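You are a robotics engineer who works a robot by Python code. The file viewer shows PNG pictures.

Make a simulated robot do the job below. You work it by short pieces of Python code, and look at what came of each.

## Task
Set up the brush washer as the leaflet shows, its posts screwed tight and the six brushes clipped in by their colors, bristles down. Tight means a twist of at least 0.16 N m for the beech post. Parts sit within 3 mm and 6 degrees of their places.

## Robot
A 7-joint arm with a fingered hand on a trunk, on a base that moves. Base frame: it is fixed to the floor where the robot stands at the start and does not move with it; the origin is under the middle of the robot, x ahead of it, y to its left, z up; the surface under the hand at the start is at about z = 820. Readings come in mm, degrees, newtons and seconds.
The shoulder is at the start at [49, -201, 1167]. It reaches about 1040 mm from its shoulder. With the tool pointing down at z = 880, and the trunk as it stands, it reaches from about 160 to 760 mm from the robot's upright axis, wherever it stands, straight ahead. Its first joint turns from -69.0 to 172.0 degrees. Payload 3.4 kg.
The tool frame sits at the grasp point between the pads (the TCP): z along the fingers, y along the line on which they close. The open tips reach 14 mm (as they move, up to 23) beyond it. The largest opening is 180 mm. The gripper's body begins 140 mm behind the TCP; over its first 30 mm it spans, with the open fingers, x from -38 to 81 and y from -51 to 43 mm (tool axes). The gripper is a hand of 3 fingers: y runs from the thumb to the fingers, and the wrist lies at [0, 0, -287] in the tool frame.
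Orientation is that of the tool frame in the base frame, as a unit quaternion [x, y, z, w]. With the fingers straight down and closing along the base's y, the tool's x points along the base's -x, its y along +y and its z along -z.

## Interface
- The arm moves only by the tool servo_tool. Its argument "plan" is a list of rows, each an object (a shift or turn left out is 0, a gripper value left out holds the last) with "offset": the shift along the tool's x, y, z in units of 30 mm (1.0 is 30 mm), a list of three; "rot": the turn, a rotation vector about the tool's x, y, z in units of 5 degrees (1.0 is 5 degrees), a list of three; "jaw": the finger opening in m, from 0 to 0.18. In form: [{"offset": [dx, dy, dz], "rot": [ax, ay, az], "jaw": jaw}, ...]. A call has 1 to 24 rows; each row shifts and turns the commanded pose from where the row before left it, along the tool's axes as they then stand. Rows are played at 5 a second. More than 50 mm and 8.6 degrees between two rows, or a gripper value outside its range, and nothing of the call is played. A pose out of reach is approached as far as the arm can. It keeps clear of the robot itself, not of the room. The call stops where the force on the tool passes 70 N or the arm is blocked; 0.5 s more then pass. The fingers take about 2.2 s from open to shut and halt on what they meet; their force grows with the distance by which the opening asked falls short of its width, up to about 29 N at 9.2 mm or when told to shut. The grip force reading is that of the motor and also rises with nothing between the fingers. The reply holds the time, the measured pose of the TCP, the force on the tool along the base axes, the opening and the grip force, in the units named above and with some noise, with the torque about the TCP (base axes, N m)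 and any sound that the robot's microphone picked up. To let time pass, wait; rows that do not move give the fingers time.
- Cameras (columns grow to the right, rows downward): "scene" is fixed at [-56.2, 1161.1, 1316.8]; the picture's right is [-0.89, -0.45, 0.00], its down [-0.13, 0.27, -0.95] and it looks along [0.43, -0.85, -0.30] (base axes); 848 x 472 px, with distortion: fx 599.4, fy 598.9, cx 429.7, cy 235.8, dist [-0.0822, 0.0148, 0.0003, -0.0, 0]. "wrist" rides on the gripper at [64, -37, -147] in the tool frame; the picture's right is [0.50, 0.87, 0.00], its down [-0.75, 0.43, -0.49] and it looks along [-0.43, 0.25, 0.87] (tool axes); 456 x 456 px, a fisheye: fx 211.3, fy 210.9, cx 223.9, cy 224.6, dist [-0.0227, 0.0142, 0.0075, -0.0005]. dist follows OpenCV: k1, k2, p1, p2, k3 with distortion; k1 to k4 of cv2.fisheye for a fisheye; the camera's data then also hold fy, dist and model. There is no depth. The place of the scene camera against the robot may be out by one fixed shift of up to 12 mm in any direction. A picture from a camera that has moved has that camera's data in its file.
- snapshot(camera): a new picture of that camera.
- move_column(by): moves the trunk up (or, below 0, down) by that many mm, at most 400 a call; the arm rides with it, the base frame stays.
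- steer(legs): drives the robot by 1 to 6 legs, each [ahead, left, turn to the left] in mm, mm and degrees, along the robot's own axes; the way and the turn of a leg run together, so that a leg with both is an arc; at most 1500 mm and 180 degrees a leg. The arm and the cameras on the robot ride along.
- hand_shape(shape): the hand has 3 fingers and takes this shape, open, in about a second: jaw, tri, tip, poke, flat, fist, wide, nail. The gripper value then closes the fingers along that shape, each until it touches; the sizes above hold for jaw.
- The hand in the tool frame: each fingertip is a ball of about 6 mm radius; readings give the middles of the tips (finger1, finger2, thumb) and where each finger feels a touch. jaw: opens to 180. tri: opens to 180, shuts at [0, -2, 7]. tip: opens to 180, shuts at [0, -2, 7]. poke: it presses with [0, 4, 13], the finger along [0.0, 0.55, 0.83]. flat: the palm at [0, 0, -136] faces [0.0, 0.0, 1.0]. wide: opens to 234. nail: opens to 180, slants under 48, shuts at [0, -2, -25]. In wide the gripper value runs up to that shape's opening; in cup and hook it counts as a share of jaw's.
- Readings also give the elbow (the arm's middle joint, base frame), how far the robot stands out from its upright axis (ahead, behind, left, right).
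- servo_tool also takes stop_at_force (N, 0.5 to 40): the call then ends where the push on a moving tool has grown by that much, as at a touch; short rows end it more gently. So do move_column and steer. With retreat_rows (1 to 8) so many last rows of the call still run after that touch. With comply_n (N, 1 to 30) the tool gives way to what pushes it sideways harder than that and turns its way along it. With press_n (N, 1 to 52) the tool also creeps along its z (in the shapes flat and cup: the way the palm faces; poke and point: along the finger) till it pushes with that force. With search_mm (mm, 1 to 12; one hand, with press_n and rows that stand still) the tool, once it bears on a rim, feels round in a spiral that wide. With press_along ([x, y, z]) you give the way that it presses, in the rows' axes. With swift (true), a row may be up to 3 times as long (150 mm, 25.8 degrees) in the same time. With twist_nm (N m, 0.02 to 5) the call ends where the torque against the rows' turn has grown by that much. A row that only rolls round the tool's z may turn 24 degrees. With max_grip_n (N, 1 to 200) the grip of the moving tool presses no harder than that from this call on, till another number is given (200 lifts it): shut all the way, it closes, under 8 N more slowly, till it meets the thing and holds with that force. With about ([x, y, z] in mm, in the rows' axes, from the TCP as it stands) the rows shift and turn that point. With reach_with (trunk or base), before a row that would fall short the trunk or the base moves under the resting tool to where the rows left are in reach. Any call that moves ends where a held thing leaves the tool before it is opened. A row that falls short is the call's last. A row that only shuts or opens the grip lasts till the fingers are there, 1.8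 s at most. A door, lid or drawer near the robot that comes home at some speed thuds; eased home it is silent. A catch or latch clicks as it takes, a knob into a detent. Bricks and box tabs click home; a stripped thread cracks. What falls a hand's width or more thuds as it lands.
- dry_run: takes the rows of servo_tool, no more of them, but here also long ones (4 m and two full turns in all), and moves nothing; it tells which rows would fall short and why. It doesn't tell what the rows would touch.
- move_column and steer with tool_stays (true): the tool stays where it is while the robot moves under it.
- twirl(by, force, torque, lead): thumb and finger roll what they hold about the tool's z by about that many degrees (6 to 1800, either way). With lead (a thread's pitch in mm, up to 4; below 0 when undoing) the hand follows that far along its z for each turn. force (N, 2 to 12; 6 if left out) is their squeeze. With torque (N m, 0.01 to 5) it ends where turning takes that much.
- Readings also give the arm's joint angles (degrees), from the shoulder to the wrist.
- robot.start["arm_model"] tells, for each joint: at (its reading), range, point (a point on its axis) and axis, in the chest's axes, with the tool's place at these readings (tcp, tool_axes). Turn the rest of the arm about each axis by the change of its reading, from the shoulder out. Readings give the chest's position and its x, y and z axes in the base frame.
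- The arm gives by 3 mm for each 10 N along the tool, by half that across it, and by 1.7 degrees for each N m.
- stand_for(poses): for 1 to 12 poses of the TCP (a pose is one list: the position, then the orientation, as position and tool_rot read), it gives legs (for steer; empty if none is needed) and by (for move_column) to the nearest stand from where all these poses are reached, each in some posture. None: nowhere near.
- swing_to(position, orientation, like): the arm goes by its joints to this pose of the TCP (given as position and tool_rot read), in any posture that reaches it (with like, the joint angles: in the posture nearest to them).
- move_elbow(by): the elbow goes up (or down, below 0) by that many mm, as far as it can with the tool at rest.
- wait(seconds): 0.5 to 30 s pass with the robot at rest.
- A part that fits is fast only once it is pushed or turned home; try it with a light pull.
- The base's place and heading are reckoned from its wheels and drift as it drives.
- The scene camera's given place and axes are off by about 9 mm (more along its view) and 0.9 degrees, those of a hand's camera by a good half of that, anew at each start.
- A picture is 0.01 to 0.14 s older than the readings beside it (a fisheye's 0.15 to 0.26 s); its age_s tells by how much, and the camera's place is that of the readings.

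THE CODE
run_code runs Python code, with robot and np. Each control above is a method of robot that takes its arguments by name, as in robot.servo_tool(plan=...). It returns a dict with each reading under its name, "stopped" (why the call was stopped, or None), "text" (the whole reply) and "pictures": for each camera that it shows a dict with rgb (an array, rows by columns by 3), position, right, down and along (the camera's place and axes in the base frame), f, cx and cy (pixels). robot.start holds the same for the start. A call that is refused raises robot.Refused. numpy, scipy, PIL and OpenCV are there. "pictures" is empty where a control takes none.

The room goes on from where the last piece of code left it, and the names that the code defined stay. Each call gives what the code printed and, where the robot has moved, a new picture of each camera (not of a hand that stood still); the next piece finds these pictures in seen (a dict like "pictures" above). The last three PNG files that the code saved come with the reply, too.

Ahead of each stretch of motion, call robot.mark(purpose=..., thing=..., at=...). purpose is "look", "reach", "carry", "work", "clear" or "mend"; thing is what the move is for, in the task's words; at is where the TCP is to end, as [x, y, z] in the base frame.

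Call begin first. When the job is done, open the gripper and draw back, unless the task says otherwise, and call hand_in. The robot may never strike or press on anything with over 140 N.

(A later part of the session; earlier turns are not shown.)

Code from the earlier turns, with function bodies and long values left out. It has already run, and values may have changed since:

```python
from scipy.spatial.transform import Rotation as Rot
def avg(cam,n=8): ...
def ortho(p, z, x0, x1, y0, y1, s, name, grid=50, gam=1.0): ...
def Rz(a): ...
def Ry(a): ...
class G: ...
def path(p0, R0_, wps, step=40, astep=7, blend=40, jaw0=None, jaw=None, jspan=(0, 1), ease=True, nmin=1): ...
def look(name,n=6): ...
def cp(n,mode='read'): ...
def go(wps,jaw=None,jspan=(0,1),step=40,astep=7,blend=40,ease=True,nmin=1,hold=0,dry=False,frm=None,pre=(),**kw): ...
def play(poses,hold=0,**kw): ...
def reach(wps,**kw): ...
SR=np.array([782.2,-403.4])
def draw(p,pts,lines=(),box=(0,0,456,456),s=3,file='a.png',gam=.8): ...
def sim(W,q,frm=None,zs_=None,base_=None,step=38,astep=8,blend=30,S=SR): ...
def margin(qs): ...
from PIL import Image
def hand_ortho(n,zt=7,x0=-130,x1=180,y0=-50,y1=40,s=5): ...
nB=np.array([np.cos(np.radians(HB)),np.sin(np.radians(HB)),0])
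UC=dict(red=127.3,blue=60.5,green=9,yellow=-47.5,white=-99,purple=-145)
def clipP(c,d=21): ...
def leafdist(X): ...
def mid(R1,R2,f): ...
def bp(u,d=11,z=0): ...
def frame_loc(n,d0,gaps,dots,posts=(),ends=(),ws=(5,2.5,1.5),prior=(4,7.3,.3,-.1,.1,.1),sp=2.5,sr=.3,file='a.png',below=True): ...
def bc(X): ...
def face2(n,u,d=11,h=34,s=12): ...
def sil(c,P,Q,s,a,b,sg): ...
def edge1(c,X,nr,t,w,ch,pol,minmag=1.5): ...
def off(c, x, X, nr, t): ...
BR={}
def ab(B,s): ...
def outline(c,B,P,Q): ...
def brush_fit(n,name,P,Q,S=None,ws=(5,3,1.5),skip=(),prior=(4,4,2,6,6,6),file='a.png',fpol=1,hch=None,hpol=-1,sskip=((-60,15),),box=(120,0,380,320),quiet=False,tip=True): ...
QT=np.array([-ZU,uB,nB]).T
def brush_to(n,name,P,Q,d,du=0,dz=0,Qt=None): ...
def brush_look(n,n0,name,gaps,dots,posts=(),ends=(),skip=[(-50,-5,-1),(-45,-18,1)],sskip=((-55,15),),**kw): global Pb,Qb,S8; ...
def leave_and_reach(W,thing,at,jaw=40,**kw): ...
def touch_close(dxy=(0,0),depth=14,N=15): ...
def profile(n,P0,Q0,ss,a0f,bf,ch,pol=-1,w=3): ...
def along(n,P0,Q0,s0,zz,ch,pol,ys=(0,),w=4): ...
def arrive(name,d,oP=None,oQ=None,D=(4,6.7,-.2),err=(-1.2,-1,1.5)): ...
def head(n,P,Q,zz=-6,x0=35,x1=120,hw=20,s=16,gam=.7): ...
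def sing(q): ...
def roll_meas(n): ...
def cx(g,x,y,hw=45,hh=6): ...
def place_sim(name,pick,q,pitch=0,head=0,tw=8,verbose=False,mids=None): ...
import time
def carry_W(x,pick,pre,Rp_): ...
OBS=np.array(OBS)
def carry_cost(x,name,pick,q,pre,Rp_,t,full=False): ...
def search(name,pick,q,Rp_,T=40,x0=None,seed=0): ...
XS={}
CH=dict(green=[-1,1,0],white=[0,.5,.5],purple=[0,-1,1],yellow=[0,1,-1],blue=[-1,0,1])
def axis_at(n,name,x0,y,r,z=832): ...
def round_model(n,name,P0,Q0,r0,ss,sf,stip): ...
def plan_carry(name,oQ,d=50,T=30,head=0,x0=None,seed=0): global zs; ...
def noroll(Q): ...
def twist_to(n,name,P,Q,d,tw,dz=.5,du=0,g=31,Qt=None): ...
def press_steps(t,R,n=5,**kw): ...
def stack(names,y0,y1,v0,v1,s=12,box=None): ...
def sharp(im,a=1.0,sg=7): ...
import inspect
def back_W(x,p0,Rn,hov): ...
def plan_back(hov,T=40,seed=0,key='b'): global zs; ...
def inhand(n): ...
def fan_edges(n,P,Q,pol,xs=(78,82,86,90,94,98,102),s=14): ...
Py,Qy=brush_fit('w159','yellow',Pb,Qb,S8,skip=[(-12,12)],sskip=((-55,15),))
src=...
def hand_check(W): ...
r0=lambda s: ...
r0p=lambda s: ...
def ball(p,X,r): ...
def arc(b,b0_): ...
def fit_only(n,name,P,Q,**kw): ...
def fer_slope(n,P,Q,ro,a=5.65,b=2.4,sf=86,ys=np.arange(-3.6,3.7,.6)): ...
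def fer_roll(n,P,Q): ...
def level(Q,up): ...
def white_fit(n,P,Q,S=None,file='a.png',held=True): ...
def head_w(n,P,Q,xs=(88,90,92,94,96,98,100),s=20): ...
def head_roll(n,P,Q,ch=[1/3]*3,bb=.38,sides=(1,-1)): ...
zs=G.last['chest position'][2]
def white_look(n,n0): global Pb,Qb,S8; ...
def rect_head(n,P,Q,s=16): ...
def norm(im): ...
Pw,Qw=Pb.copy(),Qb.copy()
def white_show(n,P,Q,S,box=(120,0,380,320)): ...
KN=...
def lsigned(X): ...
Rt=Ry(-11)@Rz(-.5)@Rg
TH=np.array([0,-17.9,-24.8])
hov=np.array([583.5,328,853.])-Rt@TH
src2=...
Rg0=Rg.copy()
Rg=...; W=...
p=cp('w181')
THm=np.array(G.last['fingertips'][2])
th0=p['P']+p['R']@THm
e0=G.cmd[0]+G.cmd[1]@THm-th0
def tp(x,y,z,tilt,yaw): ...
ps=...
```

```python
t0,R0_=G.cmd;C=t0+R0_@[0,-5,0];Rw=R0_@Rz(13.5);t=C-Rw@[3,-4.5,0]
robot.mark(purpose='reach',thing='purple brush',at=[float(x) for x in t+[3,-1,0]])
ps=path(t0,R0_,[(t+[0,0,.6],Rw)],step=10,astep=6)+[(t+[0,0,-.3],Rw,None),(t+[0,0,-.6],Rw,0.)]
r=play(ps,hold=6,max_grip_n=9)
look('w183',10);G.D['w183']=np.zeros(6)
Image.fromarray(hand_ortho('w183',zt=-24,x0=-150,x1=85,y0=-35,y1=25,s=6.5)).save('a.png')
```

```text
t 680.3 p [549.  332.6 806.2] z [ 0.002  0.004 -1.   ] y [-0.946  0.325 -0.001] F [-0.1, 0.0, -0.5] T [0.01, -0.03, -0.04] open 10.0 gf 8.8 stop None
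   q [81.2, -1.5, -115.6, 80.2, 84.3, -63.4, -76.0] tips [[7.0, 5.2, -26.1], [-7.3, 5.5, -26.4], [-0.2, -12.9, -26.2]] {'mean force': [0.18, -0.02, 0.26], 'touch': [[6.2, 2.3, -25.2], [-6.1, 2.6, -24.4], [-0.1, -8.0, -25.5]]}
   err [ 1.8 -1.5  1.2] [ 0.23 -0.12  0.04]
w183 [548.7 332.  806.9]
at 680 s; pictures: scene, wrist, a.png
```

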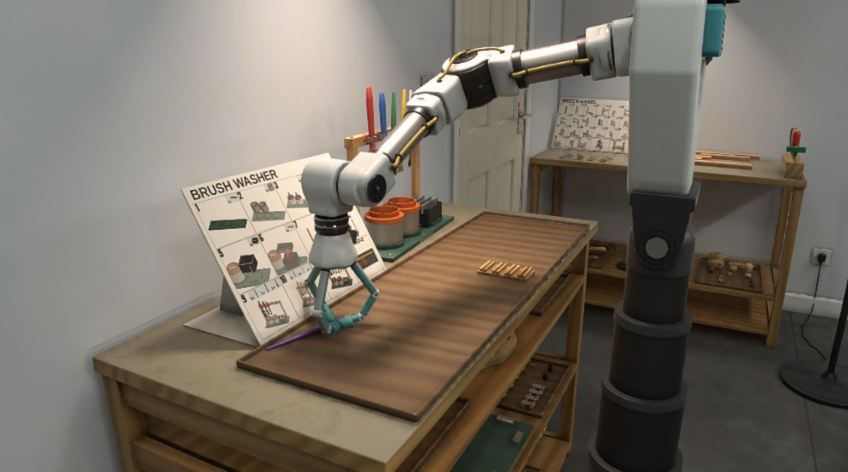

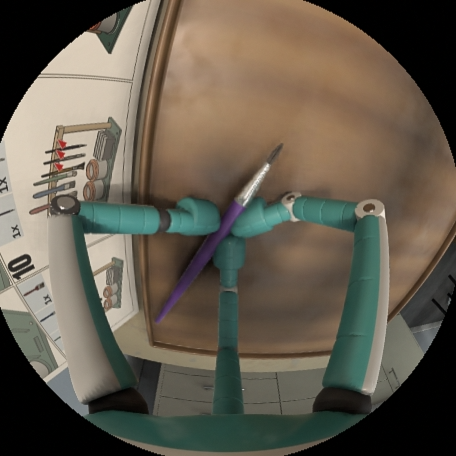

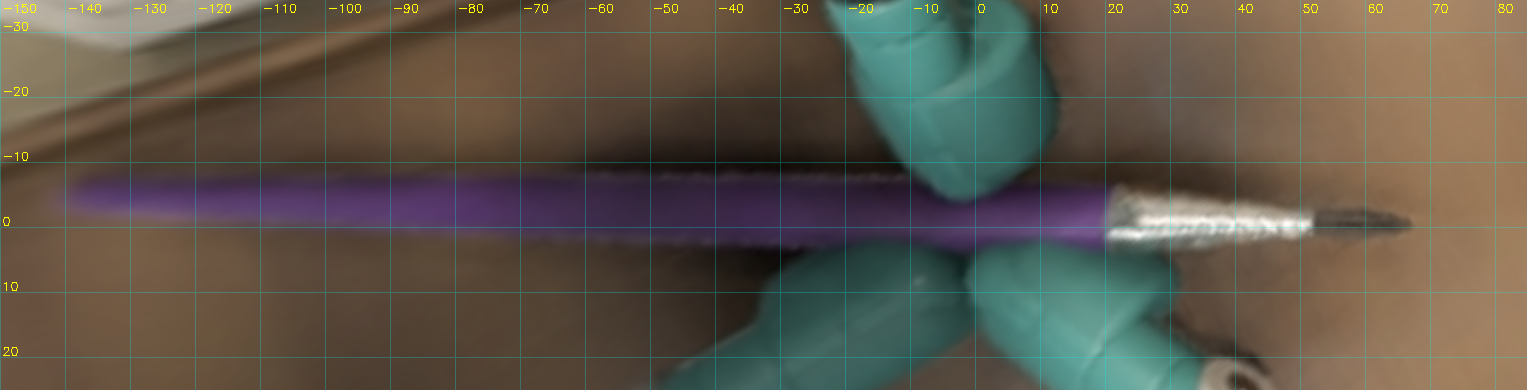

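```python
robot.mark(purpose='carry',thing='purple brush',at=[775,-367,1062])
r=go([(G.cmd[0]+[-3,0,28],Rw)],step=8,hold=4)
BR['purple']=dict(L=209,s=[-104.8,-102,-97,-90,-75,-60,-45,-28,-14,0,14,26,36,48,59.1,88.4],a=[1.0,2.1,2.55,2.8,3.25,3.65,4.0,4.35,4.55,4.7,4.92,5.1,4.98,4.72,4.55,1.9],b=[1.0,2.1,2.55,2.8,3.25,3.65,4.0,4.35,4.55,4.7,4.92,5.1,4.98,4.72,4.55,1.9],fer=(59.1,88.4),ch=CH['purple'],use=[-94,-88,-82,-76,-70,-64,-58,-52,-46,-40,-34,-28,-22,-16,16,22,46,50,55],usef=[],rbot=BR['green']['rbot'])
look('w184',12);G.D['w184']=np.zeros(6);S8=avg('scene',12);p=cp('w184')
Pb,Qb=brush_fit('w184','purple',p['P']+p['R']@[-37.3,-3,-24],p['R']@Rz(1.2)@Ry(1),S8,skip=[(10,48,-1),(-10,58,1)],sskip=((-10,80),),box=(110,100,370,420))
```

```text
t 682.2 p [547.  331.9 833.9] z [ 0.002  0.004 -1.   ] y [-0.946  0.325 -0.001] F [-0.3, -0.2, -0.5] T [-0.01, -0.03, 0.0] open 10.5 gf 8.6 stop None
   q [83.6, -0.3, -114.0, 83.6, 85.1, -65.4, -74.7] tips [[7.0, 5.2, -26.1], [-7.4, 4.7, -25.5], [-0.2, -12.9, -26.2]] {'mean force': [-0.1, 0.33, 0.09], 'touch': [[7.1, 1.9, -25.3], [-6.4, 1.0, -23.8], [-0.1, -8.7, -26.0]]}
   err [ 2.8 -2.2  0.9] [ 0.23 -0.12  0.04]
w184 [545.8 332.3 834.9]
w184 purple in hand [-36.3  -3.1 -24.3] [ 0.  -0.4  0.8] | du,d,dz [ 742.8  165.1 -240.1] roll,pitch,tilt [-51.6  78.4 -51. ] bias [ 0.25 -0.   -0.19  1.68  0.  ] n 68 med 0.12
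at 682 s; pictures: scene, wrist, a.png
```

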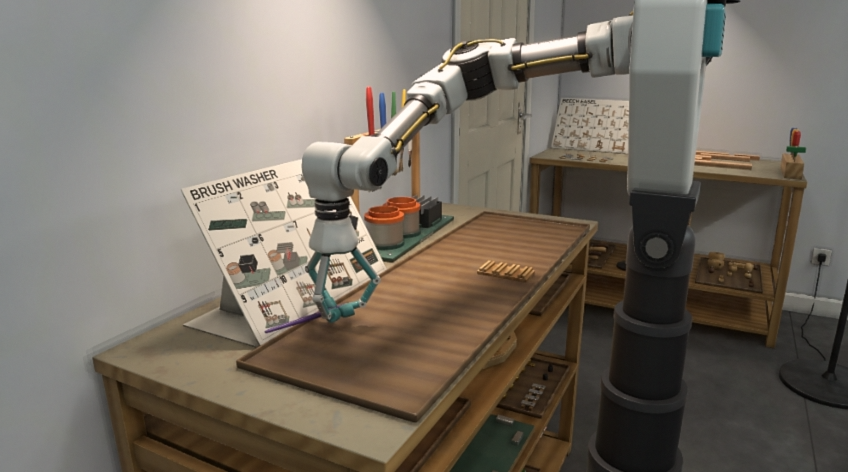

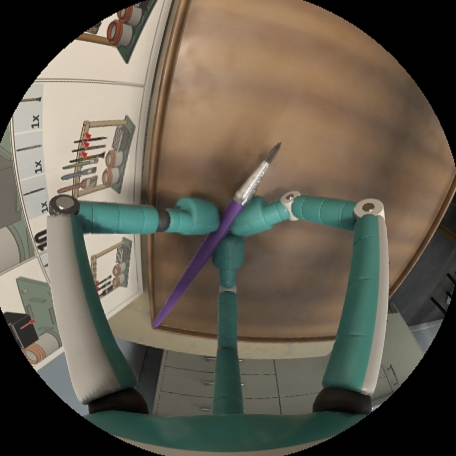

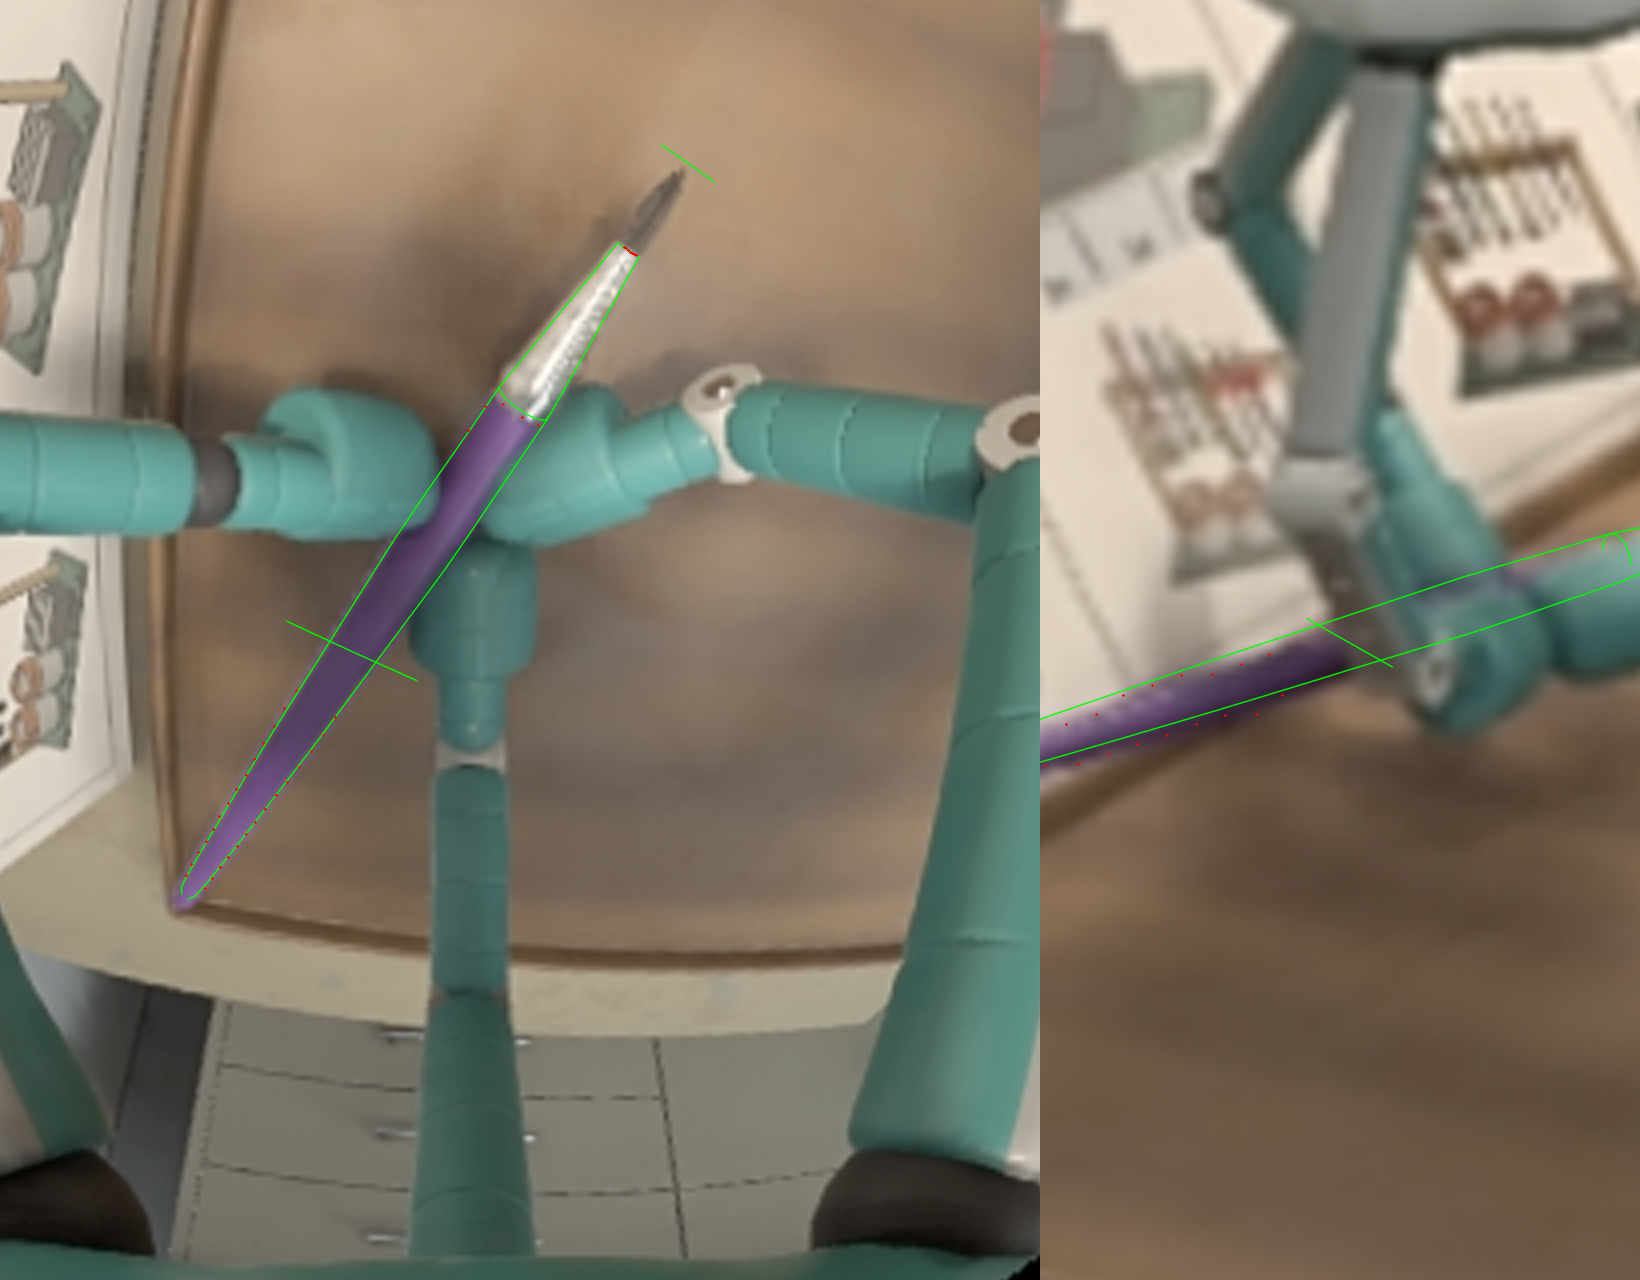

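```python
def plan_purple(T=70,head_=3,d=46,seed=0):
    global zs
    zs=G.last['chest position'][2];p0,R0_=G.cmd;q=np.array(G.last['joint angles']);rng=np.random.default_rng(seed);t0=time.time()
    R=Rz(head_)@QT@G.oQ.T;t=bp(UC['purple'],21.5,0)-R@G.oP-np.array([4,6.2,0])-np.array([2,-.7,0]);pre=t-nB*(d-21.5)
    HB_=np.r_[OBS,[bp(u,24,z)-[4,6,0] for u in(125,60,7.5,-48.5,-100.3) for z in np.arange(-120,121,20)]]
    BP=[G.oP+G.oQ[:,0]*s for s in(-105,-50,0,50,105)]
    def mk(x):
        y0,y1=p0[1],pre[1];W=[]
        for i,(P_,f,sc) in enumerate([(np.array([p0[0]+10,y0-.12*(y0-y1),920]),.14,.5),(np.array([600,y0-.55*(y0-y1),1000]),.5,1),(np.array([pre[0]-45,y1+25,1058]),.92,.4)]):
            v=x[6*i:6*i+6];W.append((P_+v[:3]*np.array([50,70,40])*sc,Rot.from_rotvec(np.radians(v[3:]*25*sc)).as_matrix()@mid(R0_,R,f)))
        return W+[(pre,R)]
    def f(x,full=False):
        ps,qs,e=sim(mk(x)+[(t,R)],q,step=44,astep=8.2);dq=np.diff(qs,axis=0)
        c=np.clip(qs[:,5]+22,0,None).sum()*.3+(dq**2).sum()/400+len(ps)*1.2+e*3+np.clip(10-margin(qs),0,None).sum()*2
        for k,a in enumerate(ps[:-3]):
            E=np.array([a[0]+a[1]@v for v in BP+KN[:5]]);c+=max(0,min(55,32+6*k)-min(leafdist(v) for v in E))*.4
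            c+=max(0,(50 if k<len(ps)-6 else 36)-np.linalg.norm(E[:,None]-HB_[None],axis=2).min())*.3+max(0,855-E[:,2].min())*.5
            c+=sum(max(0,965-v[2])*.3 for v in E if v[0]>600 and v[1]<10)
        return (c,ps,qs) if full else c
    best=[(f(x),x) for x in [np.zeros(18)]+list(XS.values())]
    while time.time()-t0<T*.25:
        x=rng.normal(size=18)*rng.choice([.5,1,1.5]);best.append((f(x),x))
    best.sort(key=lambda a:a[0]);c,x=best[0]
    while time.time()-t0<T:
        y=x+rng.normal(size=18)*rng.choice([.15,.3,.5])*(rng.random(18)<.4);cy=f(y)
        if cy<c: c,x=cy,y
    XS['purple2']=x;c,ps,qs=f(x,True);print('cost',c)
    for a,qq in zip(ps,qs[1:]):
        E=np.array([a[0]+a[1]@v for v in BP+KN[:5]]);print(a[0].round(),'top',E[0].round(),'end',E[4].round(),'leaf',round(min(leafdist(v) for v in E)),'obs',round(np.linalg.norm(E[:,None]-HB_[None],axis=2).min()),qq.round())
    W=mk(x);print(margin(qs),reach(W+[(t,R)]),len(path(*G.cmd,W,step=44,astep=8.2)));return W
W=plan_purple()
```

```text
cost 39.23524585272675
[552. 325. 851.] top [606. 454. 880.] end [527. 260. 873.] leaf 37 obs 350 [  85.    1. -115.   87.   82.  -65.  -69.]
[565. 307. 883.] top [626. 432. 920.] end [533. 245. 901.] leaf 41 obs 332 [  90.    5. -116.   96.   75.  -64.  -57.]
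[579. 288. 914.] top [644. 407. 959.] end [540. 228. 927.] leaf 46 obs 310 [  93.    8. -118.  103.   67.  -66.  -46.]
[591. 252. 933.] top [657. 365. 992.] end [548. 194. 938.] leaf 51 obs 273 [  94.   14. -120.  111.   57.  -65.  -37.]
[604. 214. 951.] top [ 668.  320. 1023.] end [557. 158. 948.] leaf 58 obs 237 [  95.   21. -123.  117.   45.  -66.  -29.]
[616. 175. 969.] top [ 676.  274. 1054.] end [567. 123. 957.] leaf 67 obs 205 [  94.   28. -125.  121.   33.  -68.  -23.]
[628. 137. 986.] top [ 683.  228. 1083.] end [578.  89. 966.] leaf 76 obs 179 [  93.   34. -126.  124.   22.  -69.  -17.]
[ 640.   99. 1004.] top [ 688.  181. 1112.] end [590.  55. 975.] leaf 87 obs 161 [  92.   40. -127.  125.   11.  -70.  -13.]
[ 652.   61. 1022.] top [ 691.  135. 1139.] end [604.  21. 985.] leaf 94 obs 139 [  90.   45. -128.  125.    1.  -71.   -8.]
[ 665.   23. 1040.] top [ 693.   88. 1164.] end [619. -12. 995.] leaf 95 obs 123 [  88.   50. -128.  123.   -9.  -70.   -3.]
[ 673.  -17. 1050.] top [ 692.   40. 1181.] end [ 631.  -48. 1000.] leaf 108 obs 100 [  86.   55. -128.  121.  -18.  -68.    3.]
[ 676.  -61. 1049.] top [ 687.  -13. 1184.] end [636. -87. 994.] leaf 132 obs 88 [  84.   61. -127.  118.  -27.  -62.   11.]
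[ 678. -105. 1048.] top [ 682.  -67. 1186.] end [ 642. -127.  989.] leaf 166 obs 62 [  82.   66. -126.  113.  -37.  -56.   21.]
[ 680. -148. 1046.] top [ 676. -120. 1187.] end [ 647. -166.  984.] leaf 197 obs 60 [  80.   70. -125.  108.  -47.  -52.   33.]
[ 683. -192. 1045.] top [ 670. -173. 1187.] end [ 653. -205.  980.] leaf 226 obs 67 [  78.   73. -124.  101.  -57.  -49.   47.]
[ 685. -236. 1044.] top [ 664. -227. 1185.] end [ 660. -244.  976.] leaf 258 obs 77 [  76.   74. -123.   95.  -66.  -49.   61.]
[ 689. -279. 1043.] top [ 660. -279. 1183.] end [ 667. -283.  973.] leaf 291 obs 78 [  75.   74. -123.   87.  -73.  -50.   75.]
[ 710. -315. 1049.] top [ 682. -318. 1190.] end [ 688. -319.  980.] leaf 325 obs 60 [  78.   74. -123.   79.  -82.  -45.   88.]
[ 737. -349. 1058.] top [ 712. -354. 1199.] end [ 714. -354.  989.] leaf 360 obs 45 [  82.   71. -124.   68.  -95.  -41.  105.]
[ 761. -365. 1062.] top [ 737. -371. 1204.] end [ 737. -371.  994.] leaf 377 obs 21 [  84.   68. -125.   60. -102.  -41.  115.]
[ 775. -365. 1062.] top [ 752. -371. 1204.] end [ 752. -371.  994.] leaf 376 obs 8 [  83.   65. -125.   57. -102.  -41.  117.]
[75. 23. 19. 19. 62. 44. 55.] True 21
at 682 s; pictures: scene, wrist
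```

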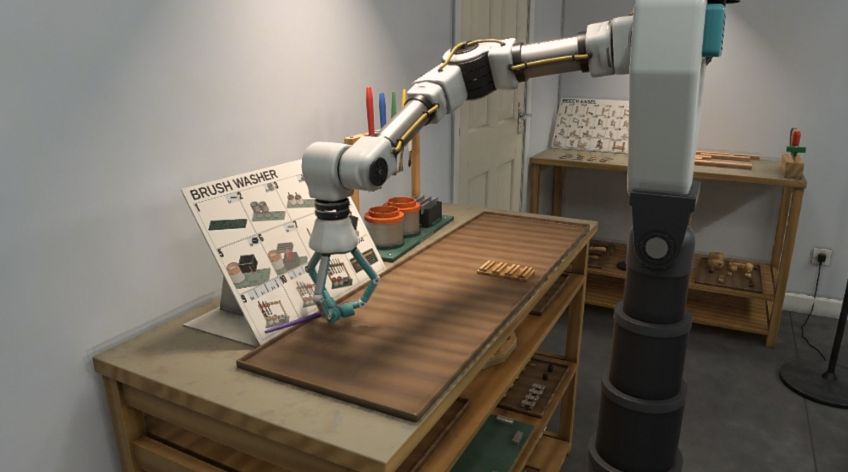

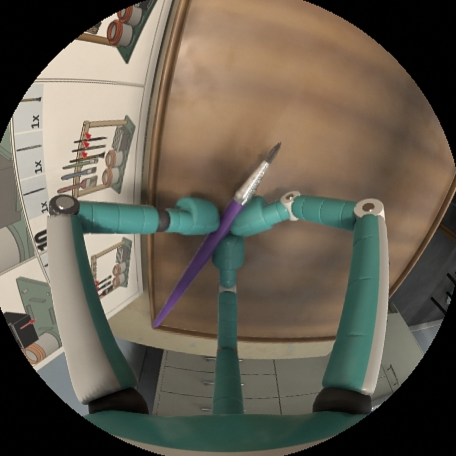

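```python
r=go(W,step=44,astep=8.2,hold=3)
look('w185',12);S8=avg('scene',12)
G.D['w185']=G.D['w179'].copy();p=cp('w185')
Pb,Qb=p['P']+p['R']@G.oP,p['R']@G.oQ;print(bc(Pb)-[UC['purple'],0,0])
draw(p,[],[[Pb+Qb@[s,y*np.interp(s,BR['purple']['s'],BR['purple']['a']),0] for s in np.linspace(-104,88,30)] for y in(-1,1)]+[[bp(u,11,z) for u in np.linspace(-200,200,30)] for z in(-11,11)],s=3,file='a.png');
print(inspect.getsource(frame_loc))
```

```text
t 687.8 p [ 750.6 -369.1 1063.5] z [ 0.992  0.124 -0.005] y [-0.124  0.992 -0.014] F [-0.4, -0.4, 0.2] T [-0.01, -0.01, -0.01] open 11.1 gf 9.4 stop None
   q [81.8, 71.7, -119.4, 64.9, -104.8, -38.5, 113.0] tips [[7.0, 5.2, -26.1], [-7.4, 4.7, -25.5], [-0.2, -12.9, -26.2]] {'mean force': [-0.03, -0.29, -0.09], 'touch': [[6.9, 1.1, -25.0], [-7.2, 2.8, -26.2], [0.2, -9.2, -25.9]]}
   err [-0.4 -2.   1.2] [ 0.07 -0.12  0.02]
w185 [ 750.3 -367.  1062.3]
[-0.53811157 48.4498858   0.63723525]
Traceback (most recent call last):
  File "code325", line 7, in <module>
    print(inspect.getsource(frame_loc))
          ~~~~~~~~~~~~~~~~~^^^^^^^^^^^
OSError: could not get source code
at 688 s; pictures: scene, wrist, a.png
```

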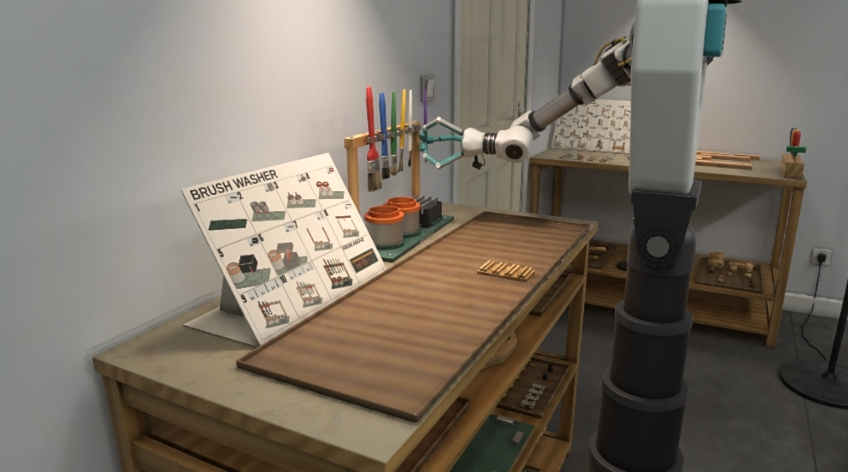

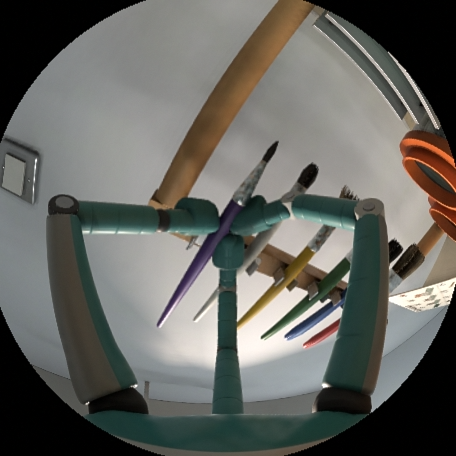

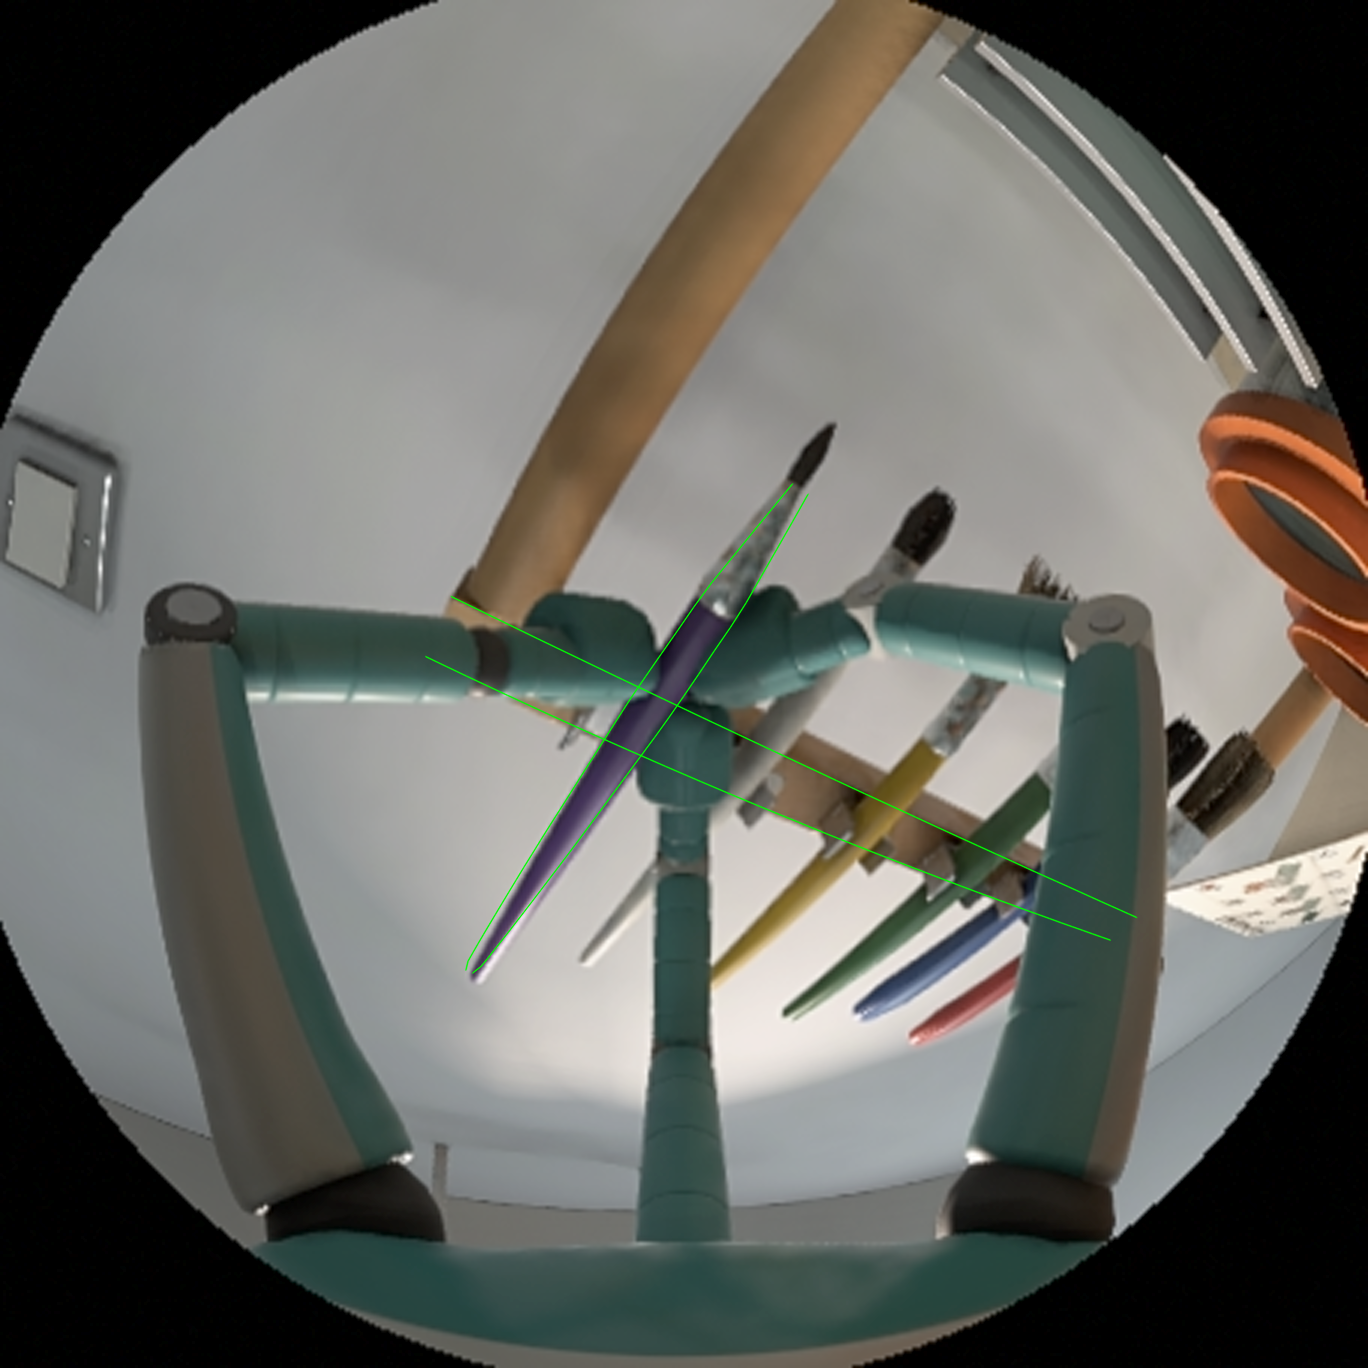

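```python
PURPLE=dict(gaps=[(-84,-68),(-30,-16)],posts=[(SR,[(950,1000),(1010,1070)])])
def purple_look(n,n0,zoomed=True):
    global Pb,Qb,S8
    frame_loc(n,G.D[n0],PURPLE['gaps'],[],posts=PURPLE['posts'],ends=(),file=None,sp=1.2);p=cp(n)
    # heights of the hung white and yellow as a check
    print('white ferrule end',along(n,Pw,Qw,86,-2.2,[1/3]*3,-1,(-2,0,2)),'white end',along(n,Pw,Qw,106,0,[1/3]*3,1,(-1,0,1)),'yellow ferrule top',along(n,Py,Qy,44.6,-5.5,CH['yellow'],-1,(-2,-1,0)))
    Pb,Qb=brush_fit(n,'purple',p['P']+p['R']@G.oP,p['R']@G.oQ,S8,skip=[(10,48,-1),(-10,58,1)],sskip=((-15,80),),box=(110,100,370,420))
    rw=lambda s:np.interp(s,BR['white']['s'],BR['white']['a']);ry=lambda s:np.interp(s,BR['yellow']['s'],BR['yellow']['a'])
    L=[[sil(p,P,Q,s,r(s),r(s),sg)[0] for s in np.linspace(a,b,30)] for P,Q,r,a,b in((Pw,Qw,rw,-109,56),(Py,Qy,ry,-112,44.6)) for sg in(1,-1)]+[[Pw+Qw@[s,y,0] for y in(-7,7)] for s in(86,106.3)]
    L+=[[bp(u,d,z) for u in np.linspace(-200,60,30)] for d,z in((11,11),(11,-11),(-11,-11))]+[[bp(-200,d,z) for d,z in((11,11),(11,-11),(-11,-11))]]
    L+=[[bp(UC['purple']+sg*10.2,30,z) for z in(-7,7)] for sg in(1,-1)]
    draw(p,[],L,box=(130,130,350,345),s=6,file='b.png')
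purple_look('w185','w179')
```

```text
w185 D [ 4.49  5.85  0.03 -0.2   0.07  0.08 -0.09  0.22] 5 22 0 med 0.12 dots []
white ferrule end [85.8 85.9 85.8] white end [105.9 106.  105.9] yellow ferrule top [44.5 44.5 44.4]
w185 purple in hand [-35.8  -3.2 -28.4] [ 0.1  0.6 -0.9] | du,d,dz [-1.2 52.1  0.2] roll,pitch,tilt [-3.   1.  -1.9] bias [-0.05 -0.    0.97  3.09  0.  ] n 62 med 0.08
at 688 s; pictures: a.png, b.png
```

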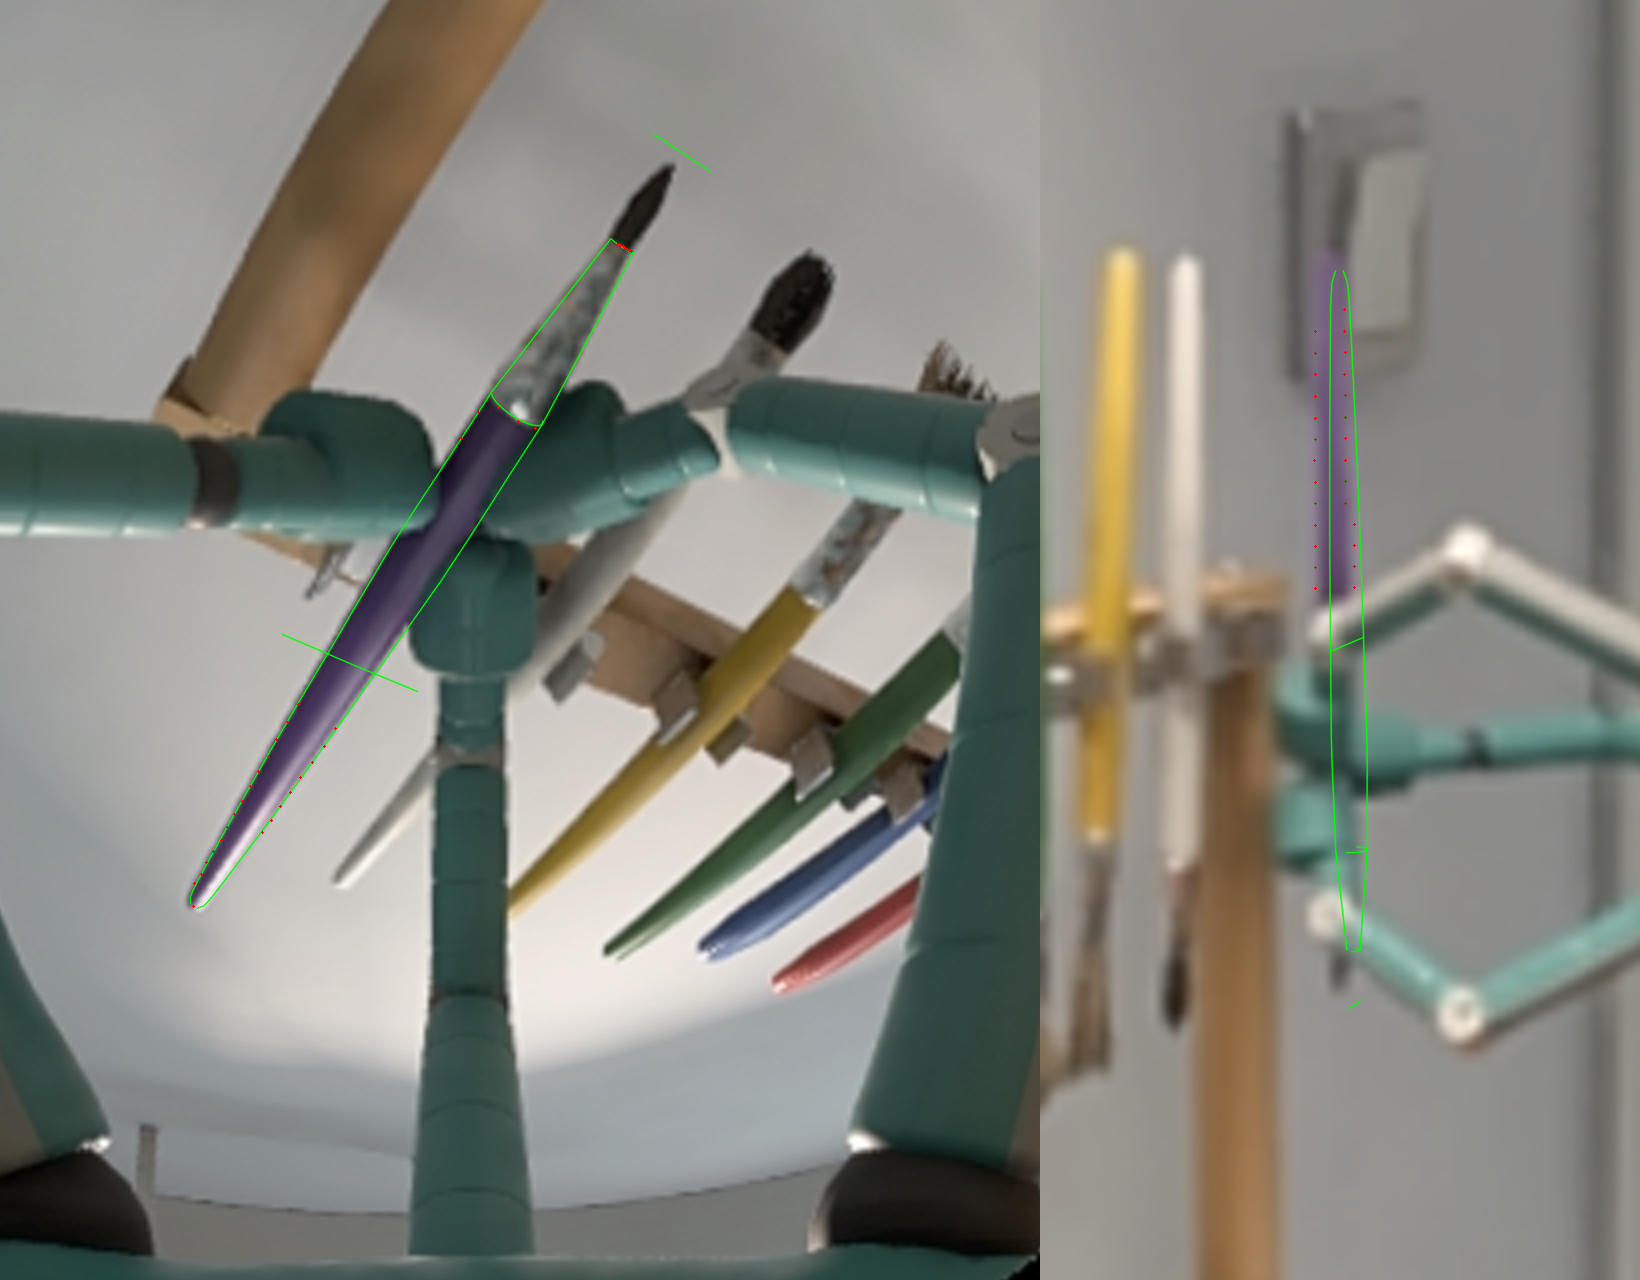

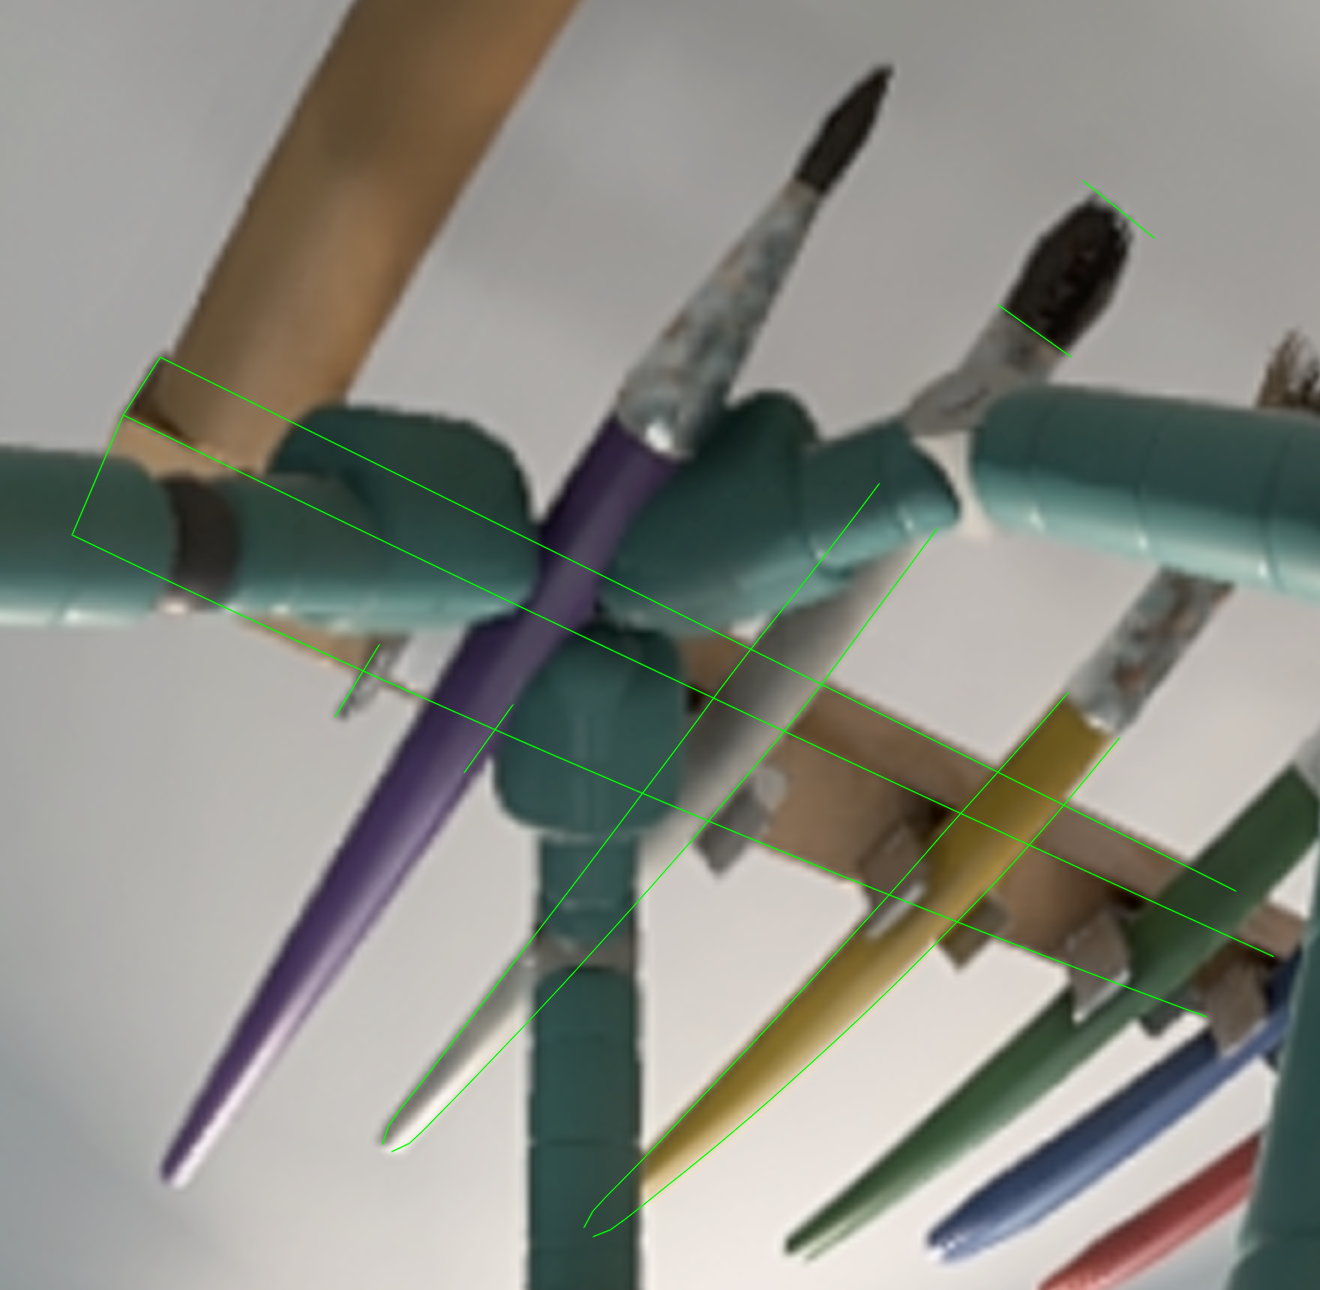

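```python
import inspect
p=cp('w185')
Image.fromarray(p['rgb']).resize((1140,1140),Image.LANCZOS).save('a.png')
Image.fromarray(S8['rgb']).resize((1696,944),Image.LANCZOS).save('b.png')
print(bc(Pb), bc(Pw), bc(Py), G.last['text'])
```

```text
[-146.48091456   52.1012351     0.17855998] [-100.20959306   22.2607686    -0.67316697] [-48.40781215  23.80220451   1.15377428] time_s: 687.8
position: [750.6, -369.1, 1063.5]
tool_rot: [-0.049, 0.707, 0.039, 0.704]
force: [-0.4, -0.4, 0.2]
mean force: [-0.03, -0.29, -0.09]
wrist_torque: [-0.01, -0.01, -0.01]
opening: 11.1
gripper_force: 9.4
shape: nail
fingertips: [[7.0, 5.2, -26.1], [-7.4, 4.7, -25.5], [-0.2, -12.9, -26.2]]
touch: [[6.9, 1.1, -25.0], [-7.2, 2.8, -26.2], [0.2, -9.2, -25.9]]
joint angles: [81.8, 71.7, -119.4, 64.9, -104.8, -38.5, 113.0]
elbow: [183.9, -369.9, 1293.7]
joints allow a turn about the tool's z of: [50.0, -290.0]
trunk travel left (down, up): [-436.0, 106.0]
robot x, y, heading: [22.5, 188.3, -0.2]
stands out: [715.0, 277.0, 270.0, 706.0]
chest position: [24.6, 178.8, 1330.6]
chest axes: [[1.0, -0.0025, -0.0086], [0.0025, 1.0, 0.0066], [0.0086, -0.0066, 0.9999]]
at 688 s; pictures: a.png, b.png
```

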